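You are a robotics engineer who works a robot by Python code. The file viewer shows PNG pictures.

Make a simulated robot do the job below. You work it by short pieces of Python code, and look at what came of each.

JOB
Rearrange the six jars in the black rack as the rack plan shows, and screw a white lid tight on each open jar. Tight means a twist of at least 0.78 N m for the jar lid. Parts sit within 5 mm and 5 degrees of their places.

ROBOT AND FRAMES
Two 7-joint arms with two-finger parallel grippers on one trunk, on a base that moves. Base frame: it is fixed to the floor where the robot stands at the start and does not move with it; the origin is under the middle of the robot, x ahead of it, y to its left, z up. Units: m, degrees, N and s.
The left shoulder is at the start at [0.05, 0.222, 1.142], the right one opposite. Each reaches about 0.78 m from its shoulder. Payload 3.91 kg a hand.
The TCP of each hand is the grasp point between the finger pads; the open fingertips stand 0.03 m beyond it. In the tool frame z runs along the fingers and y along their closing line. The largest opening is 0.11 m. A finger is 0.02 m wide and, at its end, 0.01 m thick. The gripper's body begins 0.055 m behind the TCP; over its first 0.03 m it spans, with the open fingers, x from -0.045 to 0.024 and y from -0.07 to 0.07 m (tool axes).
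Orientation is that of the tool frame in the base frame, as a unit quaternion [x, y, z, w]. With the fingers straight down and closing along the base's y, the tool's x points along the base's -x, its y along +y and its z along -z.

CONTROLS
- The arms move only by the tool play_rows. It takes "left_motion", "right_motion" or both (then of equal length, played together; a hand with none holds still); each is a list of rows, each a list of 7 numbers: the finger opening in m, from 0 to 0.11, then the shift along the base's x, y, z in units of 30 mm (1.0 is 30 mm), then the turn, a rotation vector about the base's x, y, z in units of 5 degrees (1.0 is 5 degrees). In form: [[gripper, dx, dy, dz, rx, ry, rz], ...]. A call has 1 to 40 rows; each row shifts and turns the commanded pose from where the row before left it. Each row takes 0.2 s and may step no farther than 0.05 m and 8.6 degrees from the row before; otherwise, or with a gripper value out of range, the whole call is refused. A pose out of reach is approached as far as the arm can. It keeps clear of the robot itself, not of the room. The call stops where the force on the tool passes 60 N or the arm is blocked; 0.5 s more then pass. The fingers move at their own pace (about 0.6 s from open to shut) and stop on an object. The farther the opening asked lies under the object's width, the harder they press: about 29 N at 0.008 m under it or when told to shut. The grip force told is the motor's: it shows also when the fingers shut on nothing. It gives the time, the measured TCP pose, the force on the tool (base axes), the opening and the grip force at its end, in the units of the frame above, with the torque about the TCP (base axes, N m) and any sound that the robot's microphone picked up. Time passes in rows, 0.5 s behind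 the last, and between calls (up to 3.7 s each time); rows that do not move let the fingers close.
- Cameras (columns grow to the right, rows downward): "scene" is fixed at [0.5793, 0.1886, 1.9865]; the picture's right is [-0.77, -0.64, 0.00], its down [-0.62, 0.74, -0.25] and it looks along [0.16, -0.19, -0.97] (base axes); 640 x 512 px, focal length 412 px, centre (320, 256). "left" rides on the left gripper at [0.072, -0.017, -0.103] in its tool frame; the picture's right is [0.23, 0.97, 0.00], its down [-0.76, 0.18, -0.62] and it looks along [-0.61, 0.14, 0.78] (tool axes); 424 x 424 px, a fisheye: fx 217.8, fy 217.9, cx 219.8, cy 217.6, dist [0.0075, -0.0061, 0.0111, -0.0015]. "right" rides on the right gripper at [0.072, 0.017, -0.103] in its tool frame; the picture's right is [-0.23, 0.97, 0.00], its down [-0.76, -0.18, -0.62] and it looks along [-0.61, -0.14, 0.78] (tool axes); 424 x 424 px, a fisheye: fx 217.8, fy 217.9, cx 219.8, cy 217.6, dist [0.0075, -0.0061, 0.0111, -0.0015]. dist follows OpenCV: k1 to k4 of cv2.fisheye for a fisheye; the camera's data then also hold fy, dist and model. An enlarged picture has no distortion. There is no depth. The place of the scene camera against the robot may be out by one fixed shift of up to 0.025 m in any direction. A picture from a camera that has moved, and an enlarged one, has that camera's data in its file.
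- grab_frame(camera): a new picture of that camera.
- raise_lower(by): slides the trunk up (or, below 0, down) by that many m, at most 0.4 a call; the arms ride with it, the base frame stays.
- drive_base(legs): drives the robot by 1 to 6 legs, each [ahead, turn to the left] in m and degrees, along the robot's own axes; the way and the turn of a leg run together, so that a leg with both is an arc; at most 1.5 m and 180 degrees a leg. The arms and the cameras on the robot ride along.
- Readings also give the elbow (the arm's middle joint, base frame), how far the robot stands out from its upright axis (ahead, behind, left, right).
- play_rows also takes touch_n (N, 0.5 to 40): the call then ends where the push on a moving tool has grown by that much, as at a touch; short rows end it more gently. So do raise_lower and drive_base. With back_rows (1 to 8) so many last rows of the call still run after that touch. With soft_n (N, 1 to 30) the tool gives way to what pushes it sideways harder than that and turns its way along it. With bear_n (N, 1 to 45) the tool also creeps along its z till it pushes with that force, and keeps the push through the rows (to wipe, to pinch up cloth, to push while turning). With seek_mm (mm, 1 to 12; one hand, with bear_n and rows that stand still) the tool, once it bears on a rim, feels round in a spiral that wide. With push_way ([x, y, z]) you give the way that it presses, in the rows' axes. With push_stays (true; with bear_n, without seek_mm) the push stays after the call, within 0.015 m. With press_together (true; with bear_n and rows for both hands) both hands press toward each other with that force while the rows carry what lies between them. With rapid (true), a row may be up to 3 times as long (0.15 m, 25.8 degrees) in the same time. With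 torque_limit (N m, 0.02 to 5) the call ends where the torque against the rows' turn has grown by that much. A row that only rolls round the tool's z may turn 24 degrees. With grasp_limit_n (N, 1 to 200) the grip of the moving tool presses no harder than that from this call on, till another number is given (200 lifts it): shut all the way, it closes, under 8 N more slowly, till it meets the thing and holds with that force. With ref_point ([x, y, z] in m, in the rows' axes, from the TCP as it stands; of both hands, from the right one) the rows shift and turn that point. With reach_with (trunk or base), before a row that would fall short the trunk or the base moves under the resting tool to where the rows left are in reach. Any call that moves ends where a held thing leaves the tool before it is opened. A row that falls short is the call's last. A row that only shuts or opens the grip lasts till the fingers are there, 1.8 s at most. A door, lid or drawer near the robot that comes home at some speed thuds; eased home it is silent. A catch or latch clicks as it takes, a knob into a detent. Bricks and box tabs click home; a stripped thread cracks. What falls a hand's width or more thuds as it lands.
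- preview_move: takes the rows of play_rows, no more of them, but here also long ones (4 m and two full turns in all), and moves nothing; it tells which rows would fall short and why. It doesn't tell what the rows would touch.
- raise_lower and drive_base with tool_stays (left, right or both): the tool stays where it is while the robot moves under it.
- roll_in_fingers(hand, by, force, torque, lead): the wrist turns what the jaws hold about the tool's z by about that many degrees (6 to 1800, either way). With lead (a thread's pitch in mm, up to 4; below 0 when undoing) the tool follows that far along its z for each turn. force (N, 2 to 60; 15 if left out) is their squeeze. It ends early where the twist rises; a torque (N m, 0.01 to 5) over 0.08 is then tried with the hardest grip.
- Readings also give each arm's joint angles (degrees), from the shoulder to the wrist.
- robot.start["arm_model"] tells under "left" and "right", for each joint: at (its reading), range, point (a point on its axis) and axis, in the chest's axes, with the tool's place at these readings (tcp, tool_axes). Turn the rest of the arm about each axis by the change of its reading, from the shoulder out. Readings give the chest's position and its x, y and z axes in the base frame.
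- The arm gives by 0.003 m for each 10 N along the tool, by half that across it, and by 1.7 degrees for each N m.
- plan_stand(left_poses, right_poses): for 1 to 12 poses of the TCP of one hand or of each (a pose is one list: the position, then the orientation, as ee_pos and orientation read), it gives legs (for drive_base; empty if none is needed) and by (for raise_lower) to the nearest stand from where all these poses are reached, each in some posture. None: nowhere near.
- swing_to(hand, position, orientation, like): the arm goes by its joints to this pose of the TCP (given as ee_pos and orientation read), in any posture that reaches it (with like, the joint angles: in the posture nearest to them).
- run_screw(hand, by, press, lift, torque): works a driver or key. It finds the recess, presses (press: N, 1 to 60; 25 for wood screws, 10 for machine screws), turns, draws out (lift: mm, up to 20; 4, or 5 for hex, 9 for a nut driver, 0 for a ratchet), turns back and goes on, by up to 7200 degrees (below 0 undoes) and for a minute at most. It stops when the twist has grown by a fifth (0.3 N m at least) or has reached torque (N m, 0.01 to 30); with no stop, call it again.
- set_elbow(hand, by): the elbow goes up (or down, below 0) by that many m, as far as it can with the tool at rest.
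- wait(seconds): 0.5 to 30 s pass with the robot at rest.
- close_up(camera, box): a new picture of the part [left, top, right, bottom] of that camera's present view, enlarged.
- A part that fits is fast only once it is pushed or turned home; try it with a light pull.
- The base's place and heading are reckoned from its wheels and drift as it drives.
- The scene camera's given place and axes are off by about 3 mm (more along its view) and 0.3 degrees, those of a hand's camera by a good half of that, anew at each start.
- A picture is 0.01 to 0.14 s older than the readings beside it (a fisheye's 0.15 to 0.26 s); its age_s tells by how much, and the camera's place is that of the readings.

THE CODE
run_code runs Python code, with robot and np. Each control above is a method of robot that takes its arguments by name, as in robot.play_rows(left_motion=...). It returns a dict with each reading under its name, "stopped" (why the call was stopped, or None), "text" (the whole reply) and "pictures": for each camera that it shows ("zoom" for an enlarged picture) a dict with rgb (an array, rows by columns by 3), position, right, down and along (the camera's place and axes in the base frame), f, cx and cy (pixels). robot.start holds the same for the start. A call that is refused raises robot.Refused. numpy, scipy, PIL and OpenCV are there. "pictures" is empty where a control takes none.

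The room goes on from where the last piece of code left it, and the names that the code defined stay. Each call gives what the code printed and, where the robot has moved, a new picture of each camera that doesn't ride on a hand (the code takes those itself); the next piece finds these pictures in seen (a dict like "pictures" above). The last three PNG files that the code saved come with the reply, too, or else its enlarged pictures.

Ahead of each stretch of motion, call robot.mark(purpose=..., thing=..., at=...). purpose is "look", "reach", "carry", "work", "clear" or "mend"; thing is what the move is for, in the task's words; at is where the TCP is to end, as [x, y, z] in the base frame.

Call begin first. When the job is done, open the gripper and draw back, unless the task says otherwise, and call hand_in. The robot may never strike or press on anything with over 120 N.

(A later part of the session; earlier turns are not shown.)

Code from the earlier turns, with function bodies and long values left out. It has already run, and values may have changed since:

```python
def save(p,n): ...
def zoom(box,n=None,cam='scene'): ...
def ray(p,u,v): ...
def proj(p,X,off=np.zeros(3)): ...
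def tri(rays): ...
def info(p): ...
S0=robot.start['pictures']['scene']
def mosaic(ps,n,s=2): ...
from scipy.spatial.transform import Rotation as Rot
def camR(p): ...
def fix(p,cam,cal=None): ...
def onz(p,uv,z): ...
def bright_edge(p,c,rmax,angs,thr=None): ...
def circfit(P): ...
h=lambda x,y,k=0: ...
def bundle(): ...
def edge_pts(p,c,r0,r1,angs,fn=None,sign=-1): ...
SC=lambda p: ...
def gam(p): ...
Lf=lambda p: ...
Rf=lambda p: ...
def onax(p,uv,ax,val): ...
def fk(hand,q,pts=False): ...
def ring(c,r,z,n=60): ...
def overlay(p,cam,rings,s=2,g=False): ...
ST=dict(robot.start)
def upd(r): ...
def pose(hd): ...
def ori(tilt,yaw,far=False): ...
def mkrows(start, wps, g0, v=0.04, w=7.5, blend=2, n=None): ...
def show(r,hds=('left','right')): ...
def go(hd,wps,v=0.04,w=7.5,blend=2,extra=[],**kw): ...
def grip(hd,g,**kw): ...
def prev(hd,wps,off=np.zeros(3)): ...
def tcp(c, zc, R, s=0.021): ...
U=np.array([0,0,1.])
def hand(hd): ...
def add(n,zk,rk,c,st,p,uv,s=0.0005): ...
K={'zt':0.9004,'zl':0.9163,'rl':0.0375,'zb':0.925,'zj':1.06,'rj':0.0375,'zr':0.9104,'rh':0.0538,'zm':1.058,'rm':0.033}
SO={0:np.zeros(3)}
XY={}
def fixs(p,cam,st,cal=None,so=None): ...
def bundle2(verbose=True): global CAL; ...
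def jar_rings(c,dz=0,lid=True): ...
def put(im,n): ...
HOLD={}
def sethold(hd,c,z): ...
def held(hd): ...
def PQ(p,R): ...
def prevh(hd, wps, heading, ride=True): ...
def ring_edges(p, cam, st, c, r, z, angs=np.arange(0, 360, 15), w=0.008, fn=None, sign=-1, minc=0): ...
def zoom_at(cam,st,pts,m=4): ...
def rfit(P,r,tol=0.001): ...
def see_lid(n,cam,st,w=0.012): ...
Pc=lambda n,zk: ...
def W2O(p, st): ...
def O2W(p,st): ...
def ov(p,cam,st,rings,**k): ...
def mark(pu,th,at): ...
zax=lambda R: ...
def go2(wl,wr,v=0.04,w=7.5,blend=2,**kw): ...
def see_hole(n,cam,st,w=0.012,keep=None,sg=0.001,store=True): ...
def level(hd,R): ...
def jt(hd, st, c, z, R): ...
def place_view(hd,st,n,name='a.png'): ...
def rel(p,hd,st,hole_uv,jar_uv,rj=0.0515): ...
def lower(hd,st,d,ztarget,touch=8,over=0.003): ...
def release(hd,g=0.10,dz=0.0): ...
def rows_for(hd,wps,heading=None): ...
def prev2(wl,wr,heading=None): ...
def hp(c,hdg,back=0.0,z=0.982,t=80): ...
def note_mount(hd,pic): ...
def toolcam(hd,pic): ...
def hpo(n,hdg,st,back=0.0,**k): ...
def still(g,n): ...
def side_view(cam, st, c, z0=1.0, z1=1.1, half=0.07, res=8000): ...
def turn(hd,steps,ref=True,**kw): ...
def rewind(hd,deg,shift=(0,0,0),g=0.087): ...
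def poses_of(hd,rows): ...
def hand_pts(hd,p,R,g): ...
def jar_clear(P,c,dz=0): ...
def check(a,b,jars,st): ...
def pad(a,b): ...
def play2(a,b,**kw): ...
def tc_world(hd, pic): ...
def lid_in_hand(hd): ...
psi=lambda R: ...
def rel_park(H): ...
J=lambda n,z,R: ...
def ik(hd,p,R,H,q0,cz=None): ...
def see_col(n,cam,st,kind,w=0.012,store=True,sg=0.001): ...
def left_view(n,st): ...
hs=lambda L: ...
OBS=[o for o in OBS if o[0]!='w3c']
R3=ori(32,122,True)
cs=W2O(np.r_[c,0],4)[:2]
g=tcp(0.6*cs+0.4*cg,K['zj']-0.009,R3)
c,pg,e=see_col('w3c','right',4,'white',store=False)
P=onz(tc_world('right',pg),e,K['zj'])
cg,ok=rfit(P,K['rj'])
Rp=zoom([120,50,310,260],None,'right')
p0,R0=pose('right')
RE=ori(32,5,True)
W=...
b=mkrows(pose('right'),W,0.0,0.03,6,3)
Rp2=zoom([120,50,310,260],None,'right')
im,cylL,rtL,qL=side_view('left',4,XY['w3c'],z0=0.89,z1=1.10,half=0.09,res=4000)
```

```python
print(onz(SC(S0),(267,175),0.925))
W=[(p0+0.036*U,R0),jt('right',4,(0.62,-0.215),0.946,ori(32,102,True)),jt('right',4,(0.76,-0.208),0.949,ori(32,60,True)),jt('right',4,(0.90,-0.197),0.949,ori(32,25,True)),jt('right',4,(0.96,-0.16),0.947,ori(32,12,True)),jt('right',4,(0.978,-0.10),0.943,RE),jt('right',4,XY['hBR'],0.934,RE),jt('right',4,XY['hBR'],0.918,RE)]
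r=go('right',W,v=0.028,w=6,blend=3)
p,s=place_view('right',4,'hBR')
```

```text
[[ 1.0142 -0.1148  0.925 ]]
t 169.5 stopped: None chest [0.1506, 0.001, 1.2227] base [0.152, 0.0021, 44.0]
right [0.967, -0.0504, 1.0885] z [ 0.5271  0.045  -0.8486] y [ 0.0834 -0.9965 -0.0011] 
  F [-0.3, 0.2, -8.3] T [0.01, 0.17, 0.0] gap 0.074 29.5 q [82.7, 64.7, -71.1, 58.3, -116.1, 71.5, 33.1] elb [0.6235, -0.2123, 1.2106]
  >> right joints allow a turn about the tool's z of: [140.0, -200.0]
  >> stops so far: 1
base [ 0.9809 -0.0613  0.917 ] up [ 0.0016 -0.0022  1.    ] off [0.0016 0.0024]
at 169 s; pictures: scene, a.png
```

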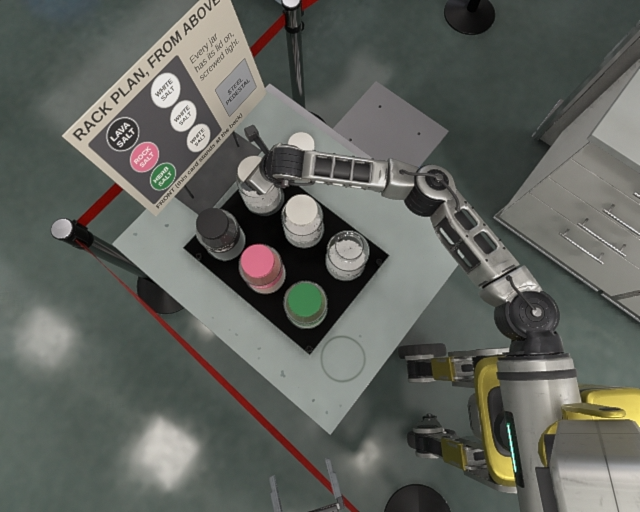

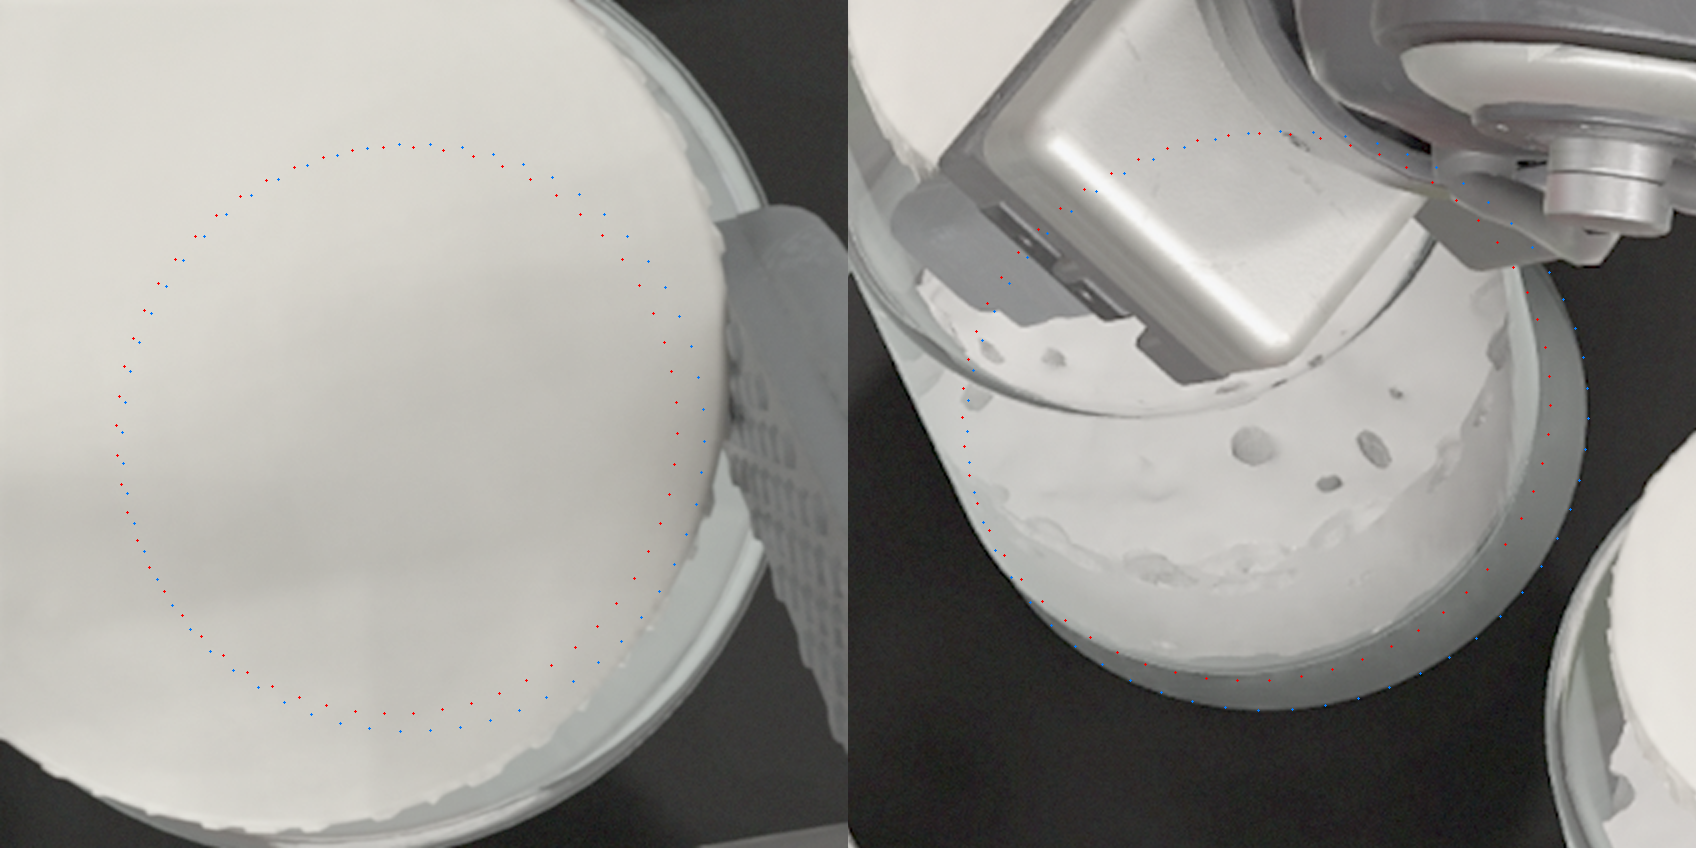

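```python
uv=hs([(1020,590),(1080,637),(1160,668),(1240,675),(1330,658),(1420,612),(1490,540),(1530,460),(1539,380),(1530,320)])
for z in(0.918,0.921,0.923):
    Pj=onz(SC(s),uv,z); print(z,rfit(Pj,0.0512)[0]-XY['hBR'],circfit(Pj)[1:],circfit(Pj)[0]-XY['hBR'])
d=-(0.6*(rfit(onz(SC(s),uv,0.921),0.0512)[0]-XY['hBR'])+0.4*np.array([0.0016,0.0024]));print(d)
if np.hypot(*d)<0.006:
    r=lower('right',4,d,0.897,over=0.005)
    p,s=place_view('right',4,'hBR')
```

```text
0.918 [0.0042 0.003 ] (np.float64(0.051904445868019934), np.float64(0.00014521907818894242)) [0.005  0.0027]
0.921 [0.0032 0.0036] (np.float64(0.05175860200379613), np.float64(0.0001448110339228104)) [0.0039 0.0034]
0.923 [0.0026 0.004 ] (np.float64(0.05166137276098074), np.float64(0.00014453900441207496)) [0.0032 0.0038]
[-0.0026 -0.0031]
t 171.7 stopped: stopped in row 8 (right hand): the force on the tool changed by as much as was asked; the commanded pose now lies on the row's line, as far along as the tool got chest [0.1503, -0.0001, 1.2244] base [0.152, 0.0021, 44.0]
right [0.9639, -0.0541, 1.0715] z [ 0.5254  0.0469 -0.8496] y [ 0.084  -0.9965 -0.0031] 
  F [-0.5, -0.5, -4.0] T [0.07, 0.07, -0.04] gap 0.074 28.9 q [80.1, 66.3, -72.0, 60.4, -115.4, 68.6, 34.8] elb [0.6206, -0.2181, 1.2075]
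  >> right joints allow a turn about the tool's z of: [140.0, -210.0]
  >> stops so far: 1
  >> stopped in row 8 (right hand): the force on the tool changed by as much as was asked; the commanded pose now lies on the row's line, as far along as the tool got
base [ 0.9773 -0.0646  0.8999] [ 0.0036 -0.004   1.    ]
base [ 0.9773 -0.0646  0.8999] up [ 0.0036 -0.004   1.    ] off [-0.002  -0.0009]
at 172 s; pictures: scene, a.png
```

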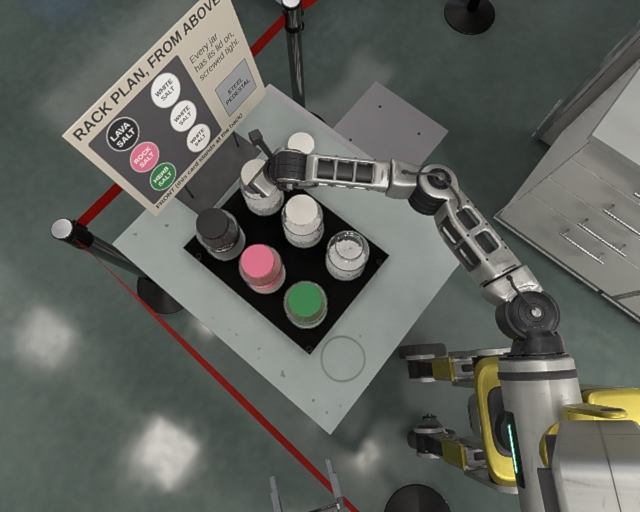

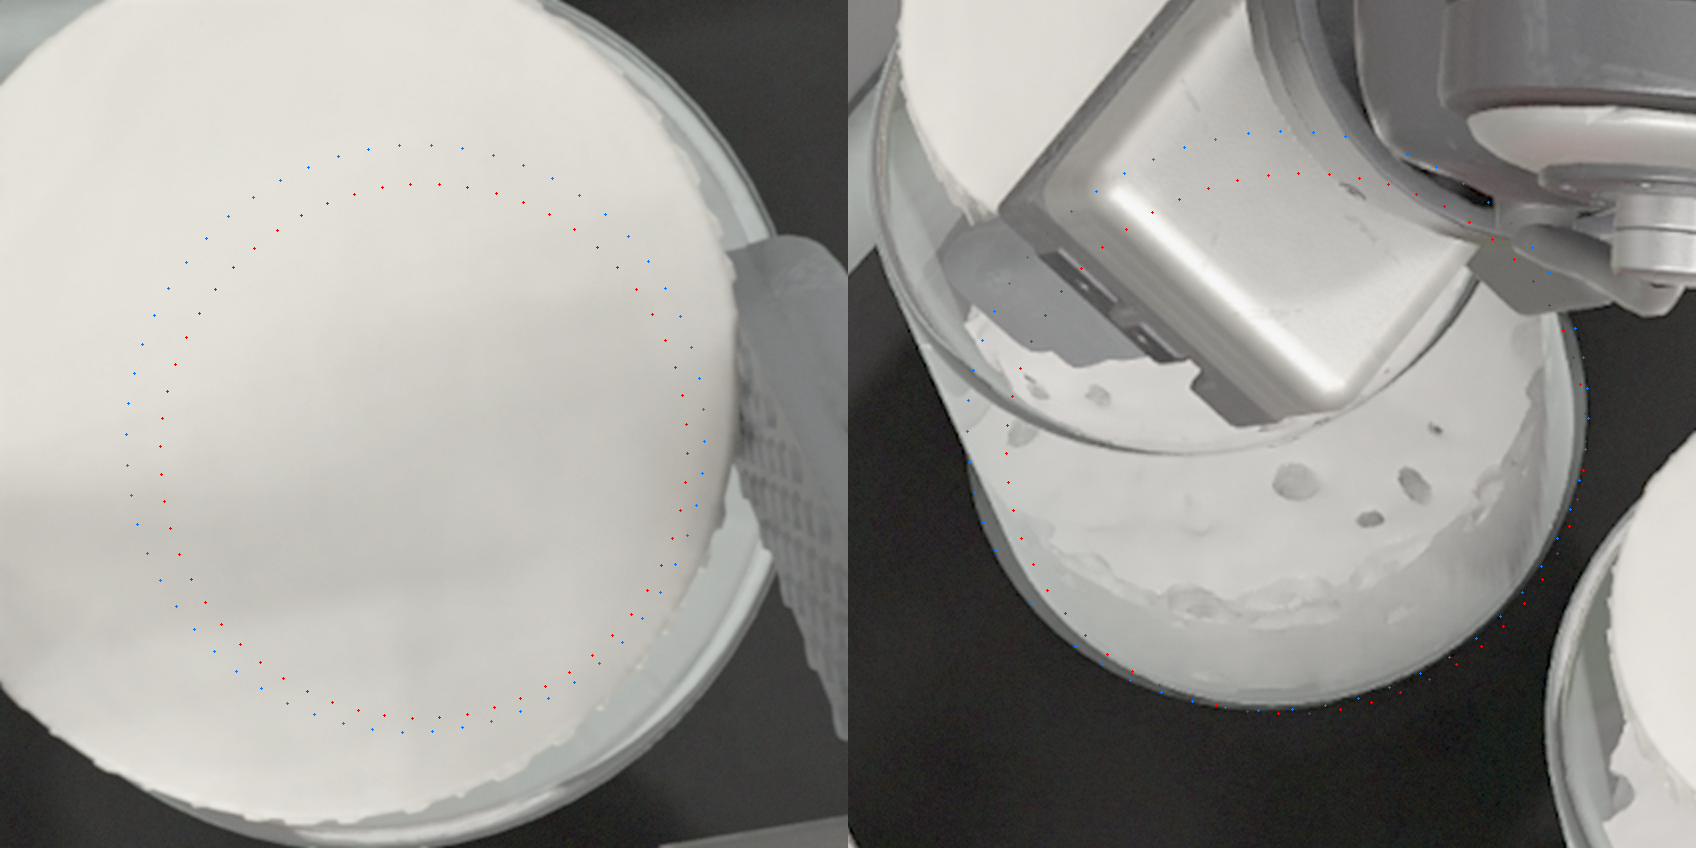

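```python
p0,R0=pose('right')
mark('clear','white salt jar',p0-0.04*zax(R0))
release('right',0.10,-0.001)
RC=ori(40,-10,True); g=W2O(tcp(XY['lidC'],0.9178,RC,0.018),4)
W=[(p0-0.02*zax(R0)+0.026*U,R0),(np.array([0.958,-0.15,1.115]),ori(35,-2,True)),(np.array([0.958,-0.215,1.08]),ori(38,-7,True)),(g-0.05*zax(RC)+0.03*U,RC),(g-0.04*zax(RC),RC,0.097)]
b=mkrows(pose('right'),W,0.10,0.035,7.5,3); check(still(0.11,len(b)),b,['hBR','hMR'],4)
mark('reach','white lid',g)
r=go('right',W,v=0.035,blend=3)
pC=see_lid('lidC','right',4); e=OBS[-1][6]; note_mount('right',pC)
print(circfit(onz(tc_world('right',pC),e,K['zl'])),W2O(np.r_[XY['lidC'],0],4))
mosaic([hand('right')],'a.png',1)
```

```text
t 173.0 stopped: None chest [0.1499, -0.0, 1.2245] base [0.152, 0.0021, 44.0]
right [0.9647, -0.0537, 1.0687] z [ 0.5326  0.042  -0.8453] y [ 0.0842 -0.9964  0.0036] 
  F [-0.7, 0.4, -0.3] T [0.01, 0.01, -0.05] gap 0.0998 0.1 q [79.8, 66.1, -72.2, 60.2, -115.9, 68.2, 34.9] elb [0.6201, -0.2198, 1.2074]
  >> right joints allow a turn about the tool's z of: [140.0, -210.0]
  >> stops so far: 1
hand-hand [0.56 0.56 0.56 0.58 0.6  0.62 0.63 0.64 0.64 0.64 0.64 0.64 0.64]
hBR L 0.614 R 0.011 | hMR L 0.505 R 0.048 | 
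min z 1.0054082193972975 0.9321785807007794
every row is in reach
t 176.1 stopped: None chest [0.1499, -0.0, 1.2245] base [0.1521, 0.0021, 44.0]
right [0.981, -0.2301, 0.9615] z [ 0.6324 -0.1095 -0.7669] y [-0.1715 -0.9852 -0.0008] 
  F [-0.2, -0.1, 0.3] T [-0.02, -0.02, -0.01] gap 0.0972 0.1 q [60.9, 77.7, -77.7, 53.4, -112.9, 40.4, 44.4] elb [0.5893, -0.2801, 1.187]
  >> right joints allow a turn about the tool's z of: [130.0, -220.0]
  >> stops so far: 1
lidC right [-0.0044 -0.0001] 24 24
(array([ 1.0105, -0.239 ]), np.float64(0.03748419398646884), np.float64(0.0001360086911633212)) [ 1.017  -0.2399  0.    ]
at 176 s; pictures: scene, a.png
```

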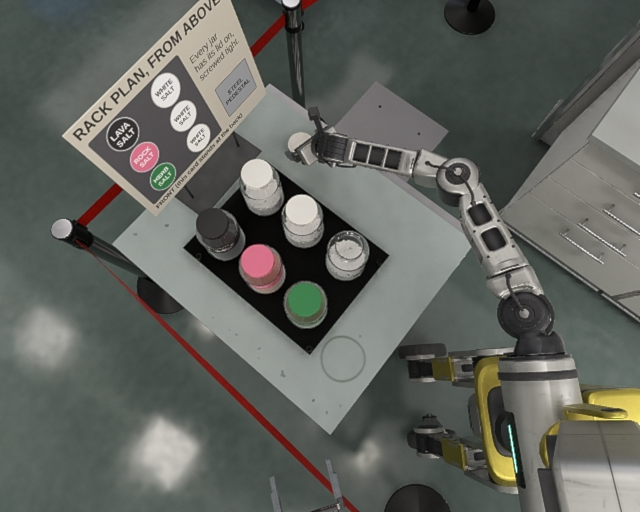

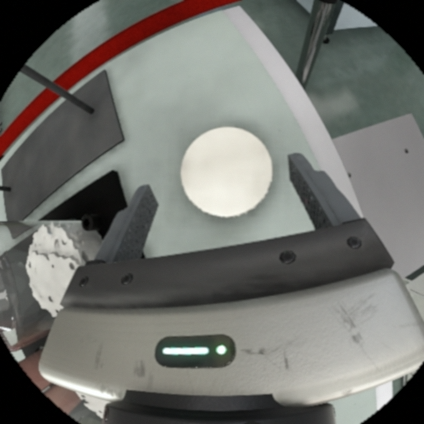

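```python
g=tcp([1.011,-0.2392],0.918,RC,0.018)
mark('reach','white lid',g)
r=go('right',[(g,RC)],v=0.015)
if abs(ST['right_wrist_force'][2])<4: r=grip('right',0.0)
pz=zoom([140,130,310,275],None,'right'); q=tc_world('right',pz); p,R=pose('right')
u=proj(q,np.r_[(p+0.018*zax(R))[:2],K['zl']])[0]; e=edge_pts(pz,u,95,150,np.r_[np.arange(50,130,10),np.arange(195,335,10)])
P=onz(q,e,K['zl']); cg,ok=rfit(P,K['rl']); print(cg,ok.sum(),circfit(P[ok]),cg-p[:2])
sethold('right',cg,K['zt']); print(HOLD['right'])
put(overlay(pz,'right',[ring(held('right')[0],K['rl'],K['zl'])]),'a.png')
```

```text
t 177.6 stopped: None chest [0.1498, -0.0, 1.2245] base [0.152, 0.0021, 44.0]
right [0.9994, -0.2399, 0.9337] z [ 0.6324 -0.1095 -0.7669] y [-0.1715 -0.9852 -0.0008] 
  F [0.0, 0.2, -0.4] T [0.01, -0.04, 0.01] gap 0.0972 0.0 q [58.7, 70.0, -76.7, 38.3, -105.5, 35.6, 33.8] elb [0.6049, -0.2486, 1.1651]
  >> right joints allow a turn about the tool's z of: [140.0, -210.0]
  >> stops so far: 1
t 178.6 stopped: None chest [0.1499, -0.0, 1.2245] base [0.1521, 0.0021, 44.0]
right [0.9976, -0.2403, 0.9324] z [ 0.6326 -0.1076 -0.767 ] y [-0.1708 -0.9853 -0.0027] 
  F [0.1, -0.4, -0.7] T [0.0, 0.0, -0.01] gap 0.0739 28.8 q [58.5, 70.3, -76.7, 38.9, -105.8, 35.6, 34.3] elb [0.6045, -0.2514, 1.1668]
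  >> left_mean force: [0.02, 0.0, 0.31]
  >> right_mean force: [0.12, -0.09, 0.1]
  >> right joints allow a turn about the tool's z of: [140.0, -210.0]
  >> stops so far: 1
[ 1.0104 -0.2419] 17 (array([ 1.01  , -0.2419]), np.float64(0.038112820105803705), np.float64(9.435062907544725e-05)) [ 0.0128 -0.0016]
(array([-0.0111,  0.    ,  0.0334]), array([ 0.6416, -0.0027, -0.767 ]))
at 179 s; pictures: scene, a.png
```

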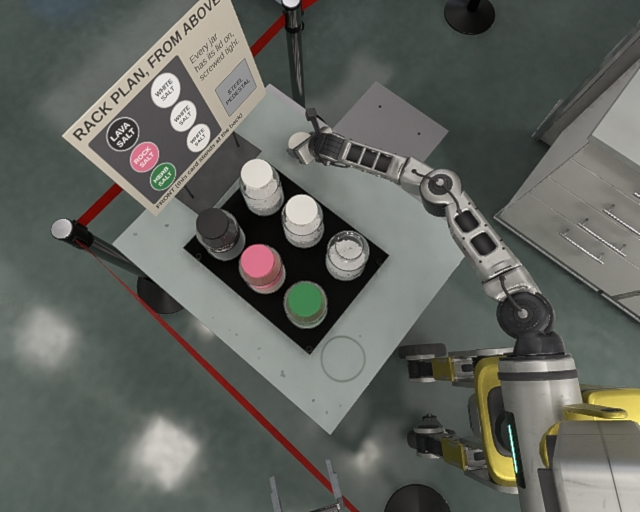

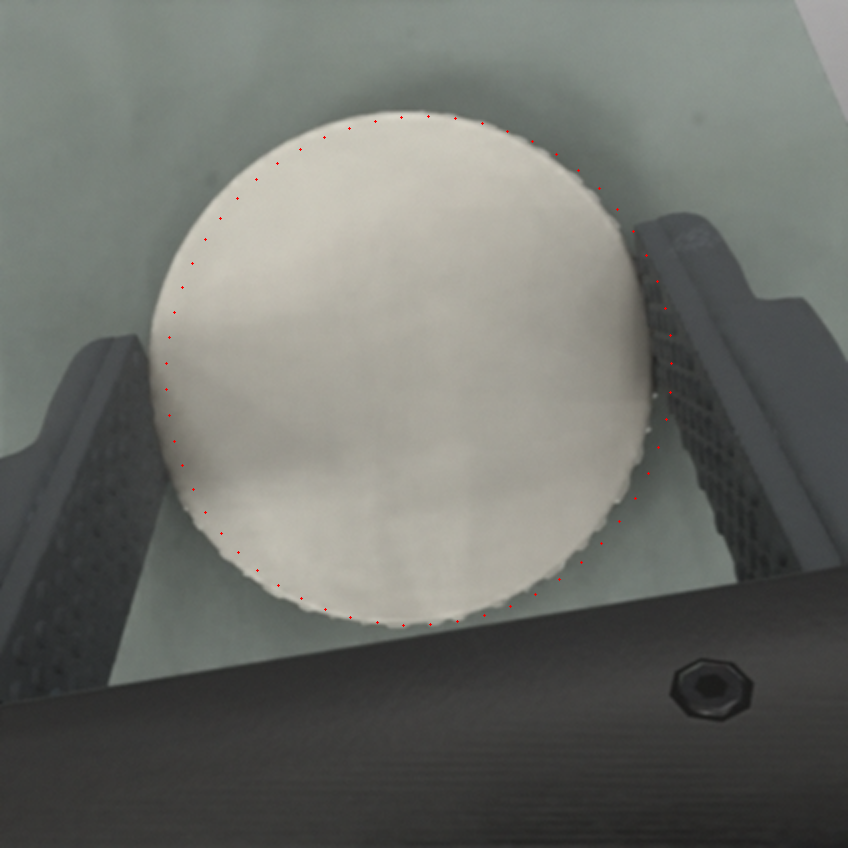

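```python
p0,R0=pose('right'); RF=ori(40,120,True); HN=15
WR=[(p0+[-0.01,0,0.06],R0),jt('right',4,(0.95,-0.24),1.06,ori(40,10,True)),jt('right',4,(0.85,-0.18),1.105,ori(40,50,True)),jt('right',4,XY['hFR'],1.10,RF)]
b0=np.r_[ST['robot x, y, heading'][:2],0]; T=Rot.from_euler('z',44-HN,degrees=True)
rp=hp(XY['hFR'],-18,0.14); WL=[(T.apply(rp[0]-b0)+b0,T*rp[1])]; print(WL[0][0])
b=mkrows(pose('right'),WR,0.0,0.04,7.5,2); a=mkrows(pose('left'),WL,0.11,0.04,7.5,2,n=len(b))
check(a,b,['hBR','hMR','hFR','hFL'],4)
prev2([rp,hp(XY['hFR'],-18)],[jt('right',4,XY['hFR'],1.10,RF),jt('right',4,XY['hFR'],1.05,RF),jt('right',4,XY['hFR'],1.05,ori(40,55,True))]+[J('hFR',1.055,ori(0,y,True)) for y in(100,200,110,20,-60,-105)],HN)
for y in(120,90,70,55,45):
    A=hand_pts('left',*hp(XY['hFR'],-18),0.103); q_=jt('right',0,XY['hFR'],1.05,ori(40,y,True)); B=hand_pts('right',*q_,0.075)
    print(y,np.linalg.norm(A[:,None]-B[None],axis=2).min(),[round(jar_clear(B,XY[n]),3) for n in('hMR','hFL')],[round(jar_clear(A,XY[n]),3) for n in('hMR','hFL')])
A=hand_pts('left',*rp,0.11); print('sweep radius',np.hypot(*(A[:,:2]-b0[:2]).T).max(),np.hypot(*(XY['hFL']-b0[:2]))-0.052,np.hypot(*(XY['hFR']-b0[:2]))-0.052)
```

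```text
[0.5122 0.1757 1.008 ]
hand-hand [0.65 0.64 0.63 0.63 0.61 0.59 0.57 0.55 0.53 0.51 0.48 0.44 0.41 0.38
 0.35 0.33 0.3  0.28 0.26 0.24 0.24]
hBR L 0.408 R 0.069 | hMR L 0.281 R 0.045 | hFR L 0.176 R 0.04 | hFL L 0.083 R 0.11 | 
min z 0.9729318269421386 0.9152948967149029
every row is in reach
every row is in reach
120 0.04525628021765737 [np.float64(0.051), np.float64(0.092)] [np.float64(0.063), np.float64(0.034)]
90 0.03767788387242559 [np.float64(0.054), np.float64(0.111)] [np.float64(0.063), np.float64(0.034)]
70 0.03295947671497452 [np.float64(0.056), np.float64(0.098)] [np.float64(0.063), np.float64(0.034)]
55 0.02954843573249963 [np.float64(0.06), np.float64(0.088)] [np.float64(0.063), np.float64(0.034)]
45 0.02610548848978929 [np.float64(0.065), np.float64(0.083)] [np.float64(0.063), np.float64(0.034)]
sweep radius 0.45007796710869713 0.4943659610031264 0.49193377019087386
at 179 s; pictures: scene
```

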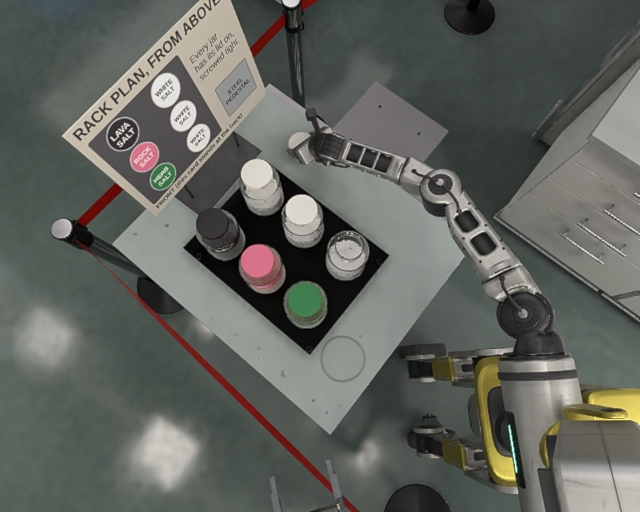

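```python
mark('carry','white lid',jt('right',4,XY['hFR'],1.05,RF)[0])
r=play2(a,b)
pz2=zoom([140,130,310,275],None,'right'); mosaic([pz,pz2],'a.png',1)
```

```text
t 183.8 stopped: None chest [0.1499, -0.0, 1.2241] base [0.1521, 0.0021, 44.0]
left [0.5134, 0.1755, 1.009] z [ 0.9669  0.188  -0.1726] y [ 0.1907 -0.9816 -0.001 ] 
  F [0.2, 0.2, 0.1] T [0.02, 0.05, 0.03] gap 0.1097 0.0 q [50.3, 10.8, -95.6, 113.5, -28.9, -71.3, -98.0] elb [0.1701, 0.3776, 1.0339]
right [0.7034, -0.0762, 1.1367] z [-0.3228  0.5596 -0.7633] y [ 0.8665  0.4992 -0.0004] 
  F [-0.2, -0.5, 0.1] T [-0.02, -0.02, 0.0] gap 0.0739 28.5 q [83.8, 96.9, -73.9, 93.1, -49.4, 90.8, -75.6] elb [0.534, -0.3515, 1.2314]
  >> left joints allow a turn about the tool's z of: [140.0, -120.0]
  >> right joints allow a turn about the tool's z of: [250.0, -90.0]
  >> stops so far: 1
at 184 s; pictures: scene, a.png
```

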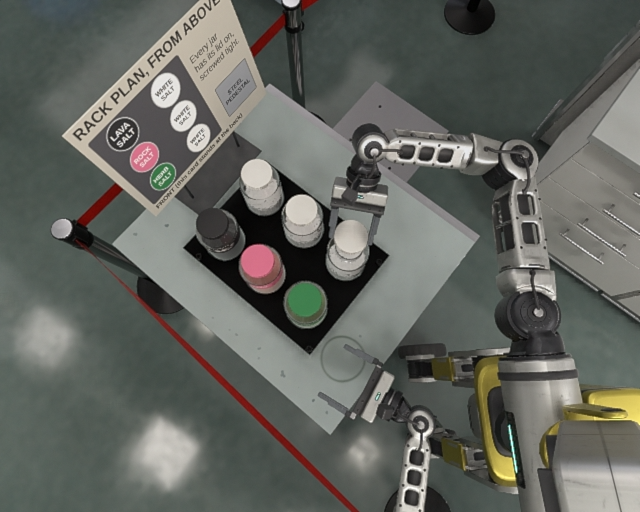

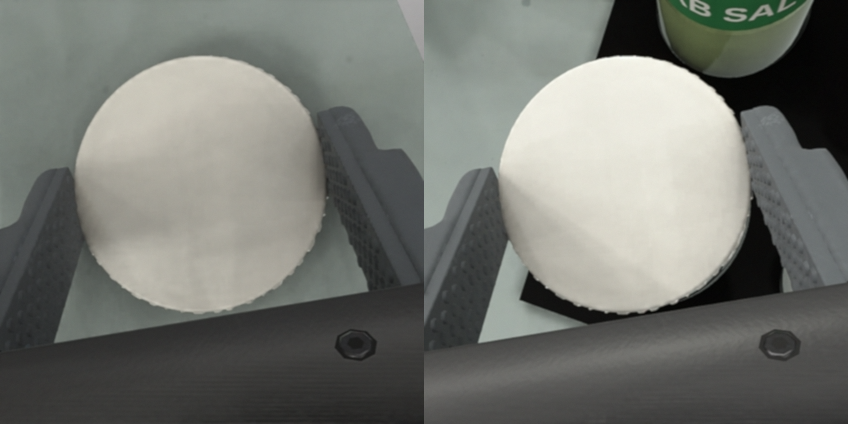

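```python
mark('reach','white salt jar',hp(XY['hFR'],-18)[0])
r=upd(robot.drive_base(legs=[[0,-28.5]],tool_stays='right')); show(r)
SO[5]=SO[3].copy()
pl=hand('left');pr=hand('right');mosaic([pl,pr],'a.png'); note_mount('left',pl);note_mount('right',pr)
im,cylL,rtL,qL=side_view('left',5,XY['hFR'],z0=0.96,z1=1.13,res=6000,half=0.08); put(im,'b.png'); print(rtL,held('right'))
```

```text
t 188.7 stopped: None chest [0.1489, 0.0005, 1.2255] base [0.1464, -0.0008, 14.8]
left [0.5529, -0.0281, 1.0076] z [ 0.9327 -0.3158 -0.1744] y [-0.3209 -0.9471 -0.0013] 
  F [-0.9, 0.2, -0.5] T [-0.03, 0.0, 0.04] gap 0.1097 0.0 q [50.2, 10.8, -95.5, 113.2, -29.0, -70.7, -97.9] elb [0.3525, 0.321, 1.0338]
right [0.7017, -0.0835, 1.1359] z [-0.3098  0.5667 -0.7635] y [ 0.8784  0.4779 -0.0017] 
  F [-0.2, 0.0, 0.2] T [-0.02, -0.01, 0.02] gap 0.0739 28.7 q [88.7, 45.7, -76.0, 67.2, -56.0, 94.6, -77.1] elb [0.5173, -0.3386, 1.2244]
  >> stops so far: 1
[-0.344 -0.939  0.   ] (array([ 0.6954, -0.072 ,  1.1033]), array([ 0.0018, -0.0053,  1.    ]))
at 189 s; pictures: scene, a.png, b.png
```

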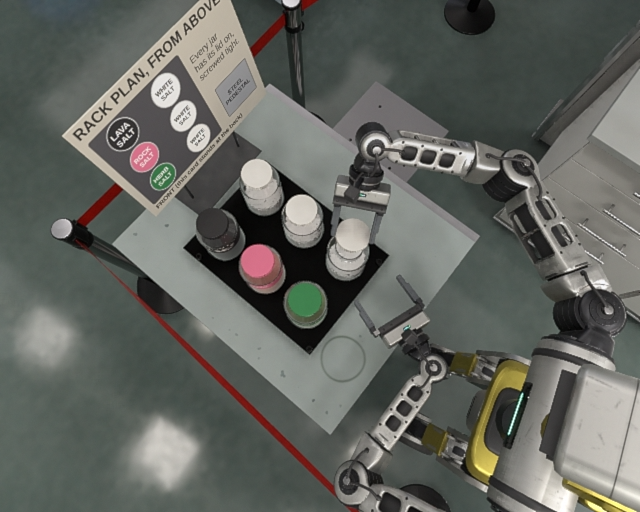

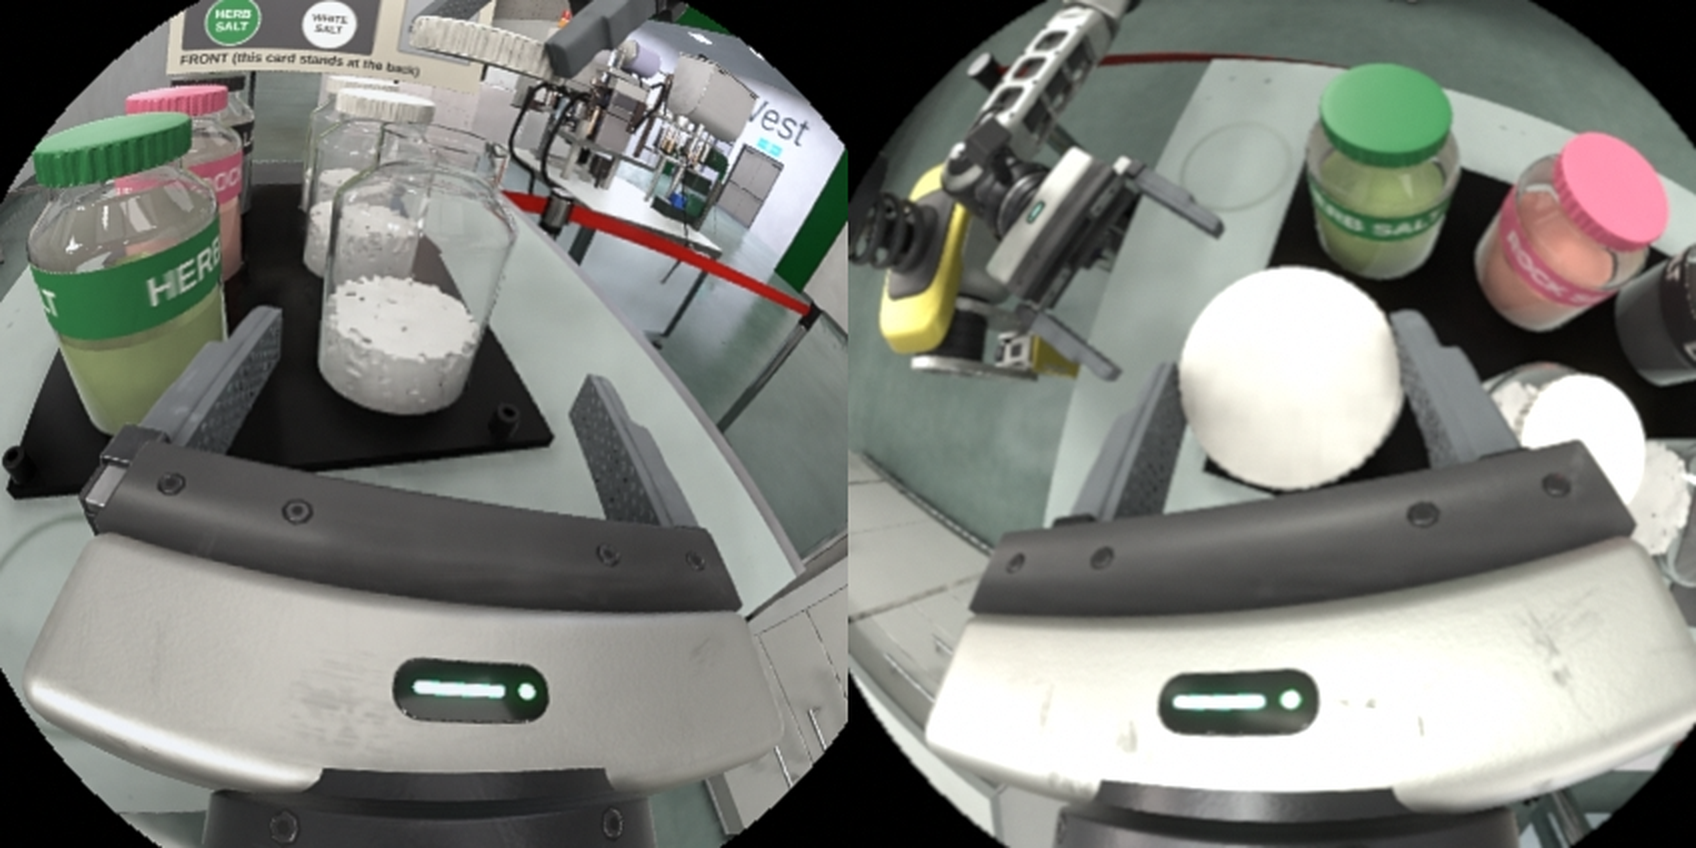

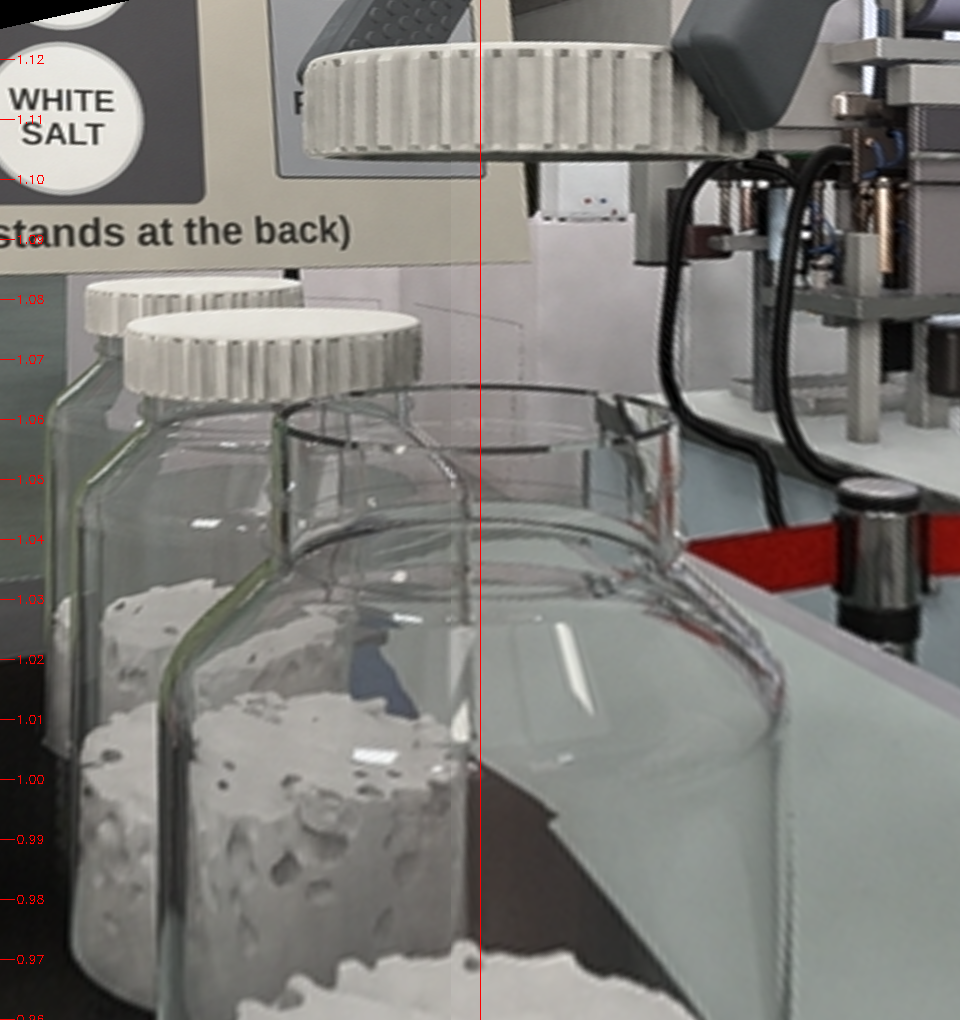

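```python
XY['green2']=XY['hFL'].copy();XY['pink2']=XY['hML'].copy()
for n,k in(('green2','green'),('pink2','pink')):
    c,_,_=see_col(n,'scene',0,k,w=0.008); XY[n]=c; see_col(n,'right',5,k)
c1=zoom_at('left',5,[Pc('boltFR','zb')],25);c2=zoom_at('scene',0,ring(XY['hFR'],0.06,K['zm']))
put(np.hstack([ov(c1,'left',5,[Pc('boltFR','zb')],g=True),ov(c2,'scene',0,jar_rings(XY['hFR'],lid=False))[88:936,216:1064]]),'a.png')
print(cylL(157,791,0.0516),cylL(277,677,0.033),cylL(303,762,0.0378),XY['hFR'])
```

```text
green2 scene [ 0.0001 -0.0004] 18 19
green2 right [0.0011 0.0028] 19 19
pink2 scene [-0.0012 -0.0011] 19 19
pink2 right [0.0024 0.003 ] 19 19
(array([ 0.6923, -0.0655]), 'lateral -0.0010 dist 0.2348 (D 0.2346)') (array([ 0.6919, -0.0659]), 'lateral -0.0005 dist 0.2346 (D 0.2346)') (array([ 0.6892, -0.0745]), 'lateral 0.0085 dist 0.2352 (D 0.2346)') [ 0.6917 -0.0663]
at 189 s; pictures: a.png
```

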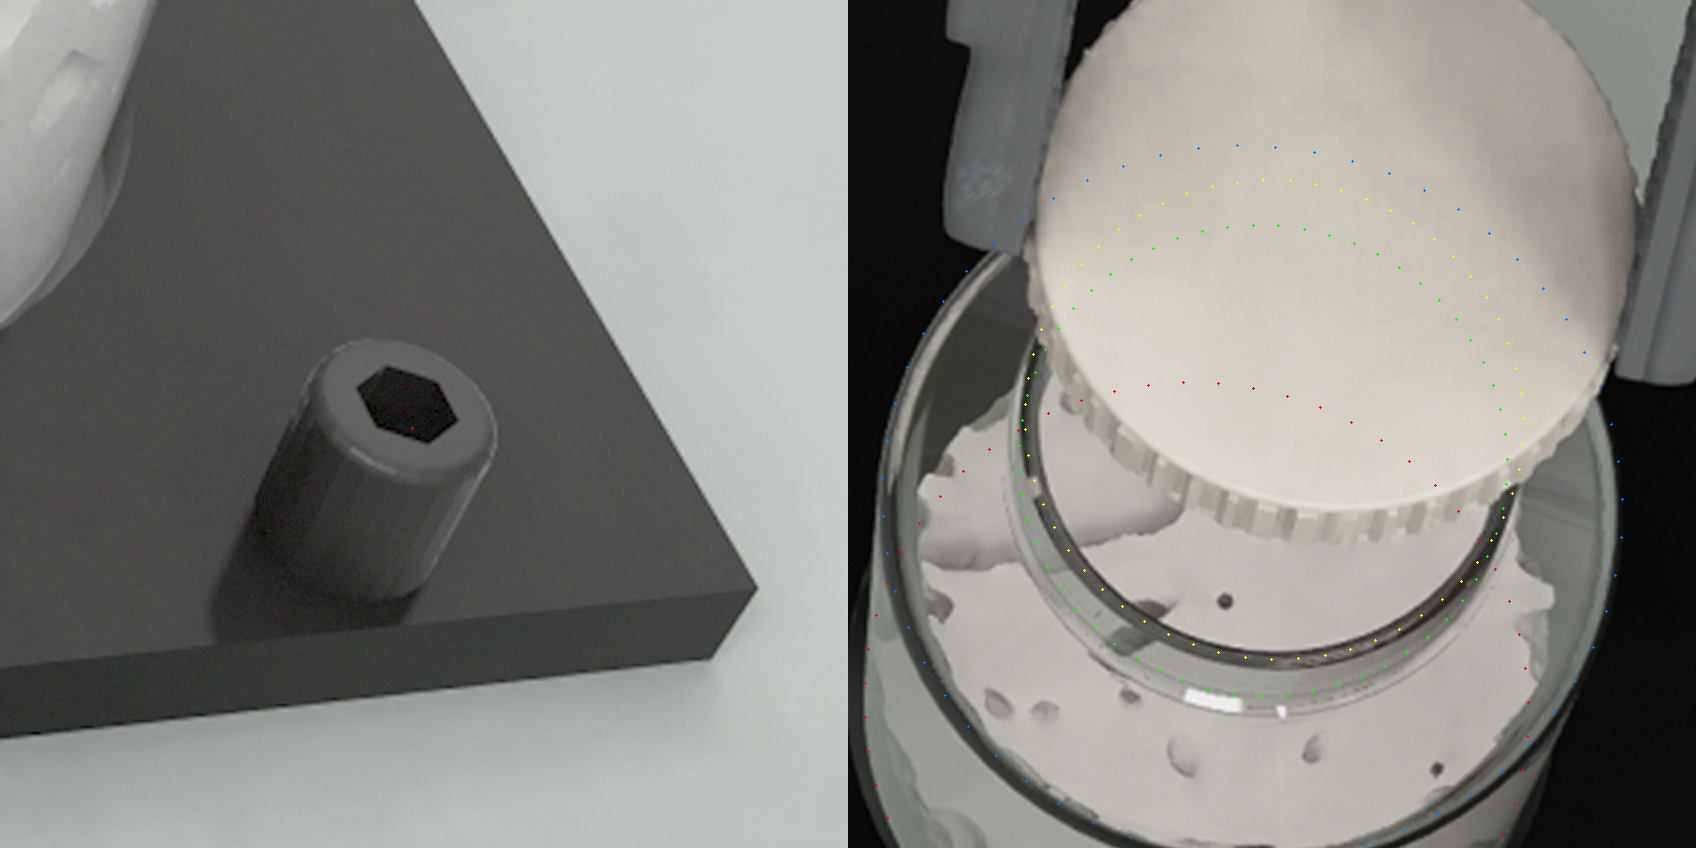

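```python
cj=rfit(onz(SC(c2),hs([(1021,420),(1040,520),(1100,602),(1190,655),(1280,667),(1370,650),(1450,605),(1505,525)]),K['zm']),0.033)[0]
cl=rfit(onz(SC(c2),hs([(1038,220),(1060,335),(1140,440),(1240,497),(1340,512),(1460,485),(1560,415),(1620,315),(1636,220),(1600,85)]),1.1195),0.0374)[0]
print(cj,cl,cj-cl)
XY['w2c']=np.array([0.692,-0.0657])
d=0.5*(cj-cl)+0.5*np.array([0.0028,0.0088]); p,R=pose('right'); bh=held('right')[0]
tgt=O2W(bh+np.r_[d,0],5)
WR=[jt('right',5,tgt,1.09,RF),jt('right',5,tgt,1.068,RF)]
WL=[hpo('w2c',-18,5,0.08),hpo('w2c',-18,5)]
a=mkrows(pose('left'),WL,0.11,0.018,7.5,2); b=mkrows(pose('right'),WR,0.0,0.01,7.5,2,n=len(a)); check(a,b,['w2c','hFL','hMR'],5)
mark('carry','white lid',jt('right',5,tgt,1.05,RF)[0])
r=play2(a,b)
if np.linalg.norm(ST['left_wrist_force'])<3.5: r=grip('left',0.0)
im,cylL,rtL,qL=side_view('left',5,XY['w2c']); put(im,'a.png')
c2=zoom_at('scene',0,ring(XY['hFR'],0.07,K['zm'])); put(ov(c2,'scene',0,jar_rings(cj,lid=False)[:2]+[ring(cj,0.0376,1.084)])[88:936,216:1064],'b.png')
```

```text
[ 0.6911 -0.0649] [ 0.6945 -0.0747] [-0.0034  0.0098]
hand-hand [0.13 0.12 0.11 0.1  0.09 0.09 0.08 0.06 0.05 0.05]
w2c L 0.003 R 0.008 | hFL L 0.03 R 0.098 | hMR L 0.062 R 0.058 | 
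min z 0.9486210820687684 1.0705070206478982
every row is in reach
t 191.1 stopped: None chest [0.1488, 0.0005, 1.2255] base [0.1464, -0.0008, 14.8]
left [0.6843, -0.0587, 0.9867] z [ 0.9352 -0.3091 -0.1728] y [-0.314  -0.9494 -0.0007] 
  F [-0.3, 0.4, -0.7] T [-0.02, 0.03, -0.01] gap 0.1097 0.1 q [55.3, -2.2, -90.2, 79.1, -25.7, -49.9, -91.7] elb [0.3885, 0.2585, 1.0554]
right [0.7016, -0.0748, 1.1] z [-0.3168  0.5559 -0.7685] y [0.8685 0.4957 0.0005] 
  F [-1.0, 0.6, 0.5] T [0.0, -0.02, -0.02] gap 0.0739 29.0 q [85.1, 44.8, -76.7, 67.7, -57.6, 91.5, -79.7] elb [0.5208, -0.3349, 1.2132]
  >> left joints allow a turn about the tool's z of: [130.0, -100.0]
  >> right joints allow a turn about the tool's z of: [270.0, -90.0]
  >> stops so far: 1
t 192.1 stopped: None chest [0.149, 0.0004, 1.2254] base [0.1465, -0.0008, 14.8]
left [0.6844, -0.0584, 0.9868] z [ 0.9365 -0.3051 -0.1731] y [-0.3101 -0.9507 -0.0025] 
  F [0.1, -1.6, -0.2] T [0.0, -0.02, -0.02] gap 0.1026 28.8 q [55.3, -2.2, -90.2, 79.1, -25.8, -50.0, -91.7] elb [0.3885, 0.2585, 1.0554]
  >> left_mean force: [-0.35, -0.6, 0.04]
  >> right_mean force: [0.11, -0.16, -0.25]
  >> left joints allow a turn about the tool's z of: [130.0, -100.0]
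  >> stops so far: 1
at 192 s; pictures: scene, a.png, b.png
```

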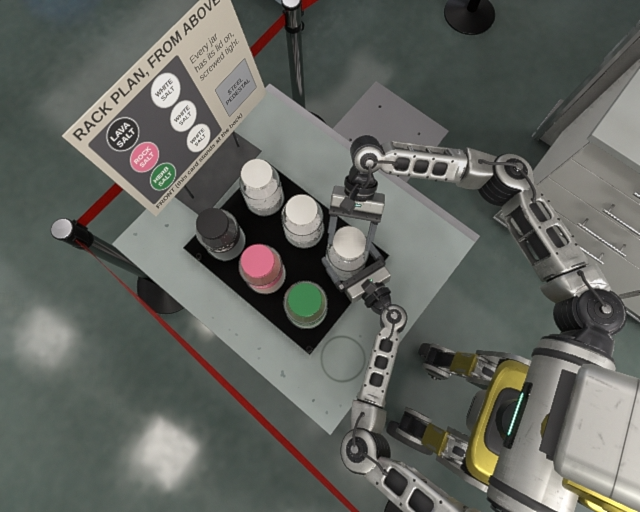

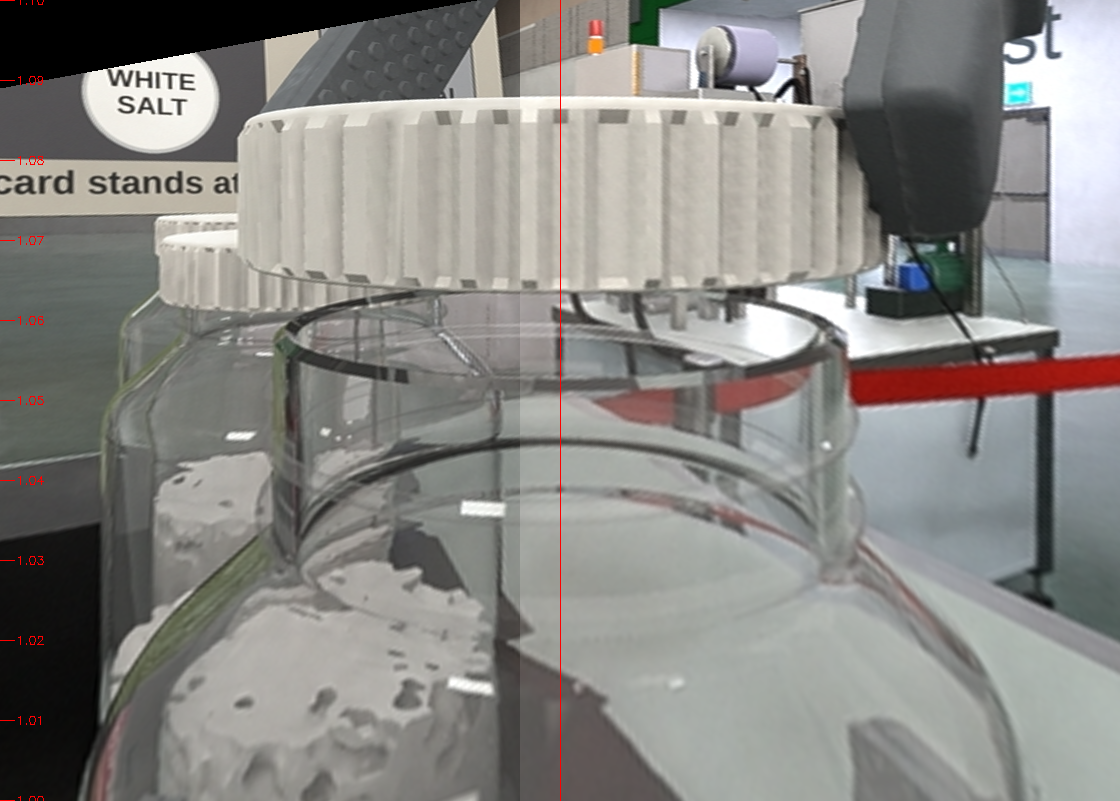

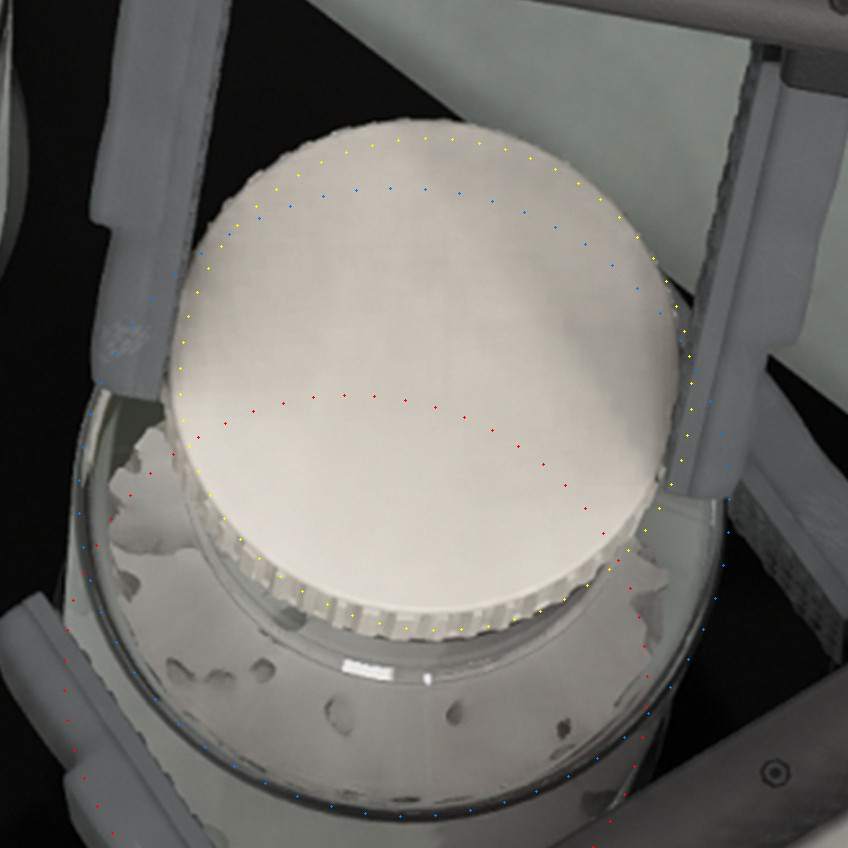

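```python
p,R=pose('right'); d=np.array([-0.003,0.0016,0]); Rl=level('right',RF)
mark('carry','white lid',p+d-0.017*U)
r=go('right',[(p+d-0.003*U,R),(p+d-0.024*U,R)],v=0.004,blend=1,touch_n=5)
im,cylL,rtL,qL=side_view('left',5,XY['w2c']); put(im,'a.png')
```

```text
t 194.2 stopped: stopped in row 8 (right hand): the force on the tool changed by as much as was asked; the commanded pose now lies on the row's line, as far along as the tool got chest [0.1489, 0.0005, 1.2254] base [0.1464, -0.0008, 14.8]
right [0.6996, -0.0717, 1.0829] z [-0.3193  0.5551 -0.7681] y [ 0.8681  0.4965 -0.0021] 
  F [-0.8, -0.3, 0.5] T [0.02, 0.05, -0.03] gap 0.0739 28.8 q [83.0, 45.1, -76.8, 68.7, -58.2, 89.8, -80.3] elb [0.5189, -0.3354, 1.2047]
  >> right joints allow a turn about the tool's z of: [270.0, -90.0]
  >> stops so far: 1
  >> stopped in row 8 (right hand): the force on the tool changed by as much as was asked; the commanded pose now lies on the row's line, as far along as the tool got
at 194 s; pictures: scene, a.png
```

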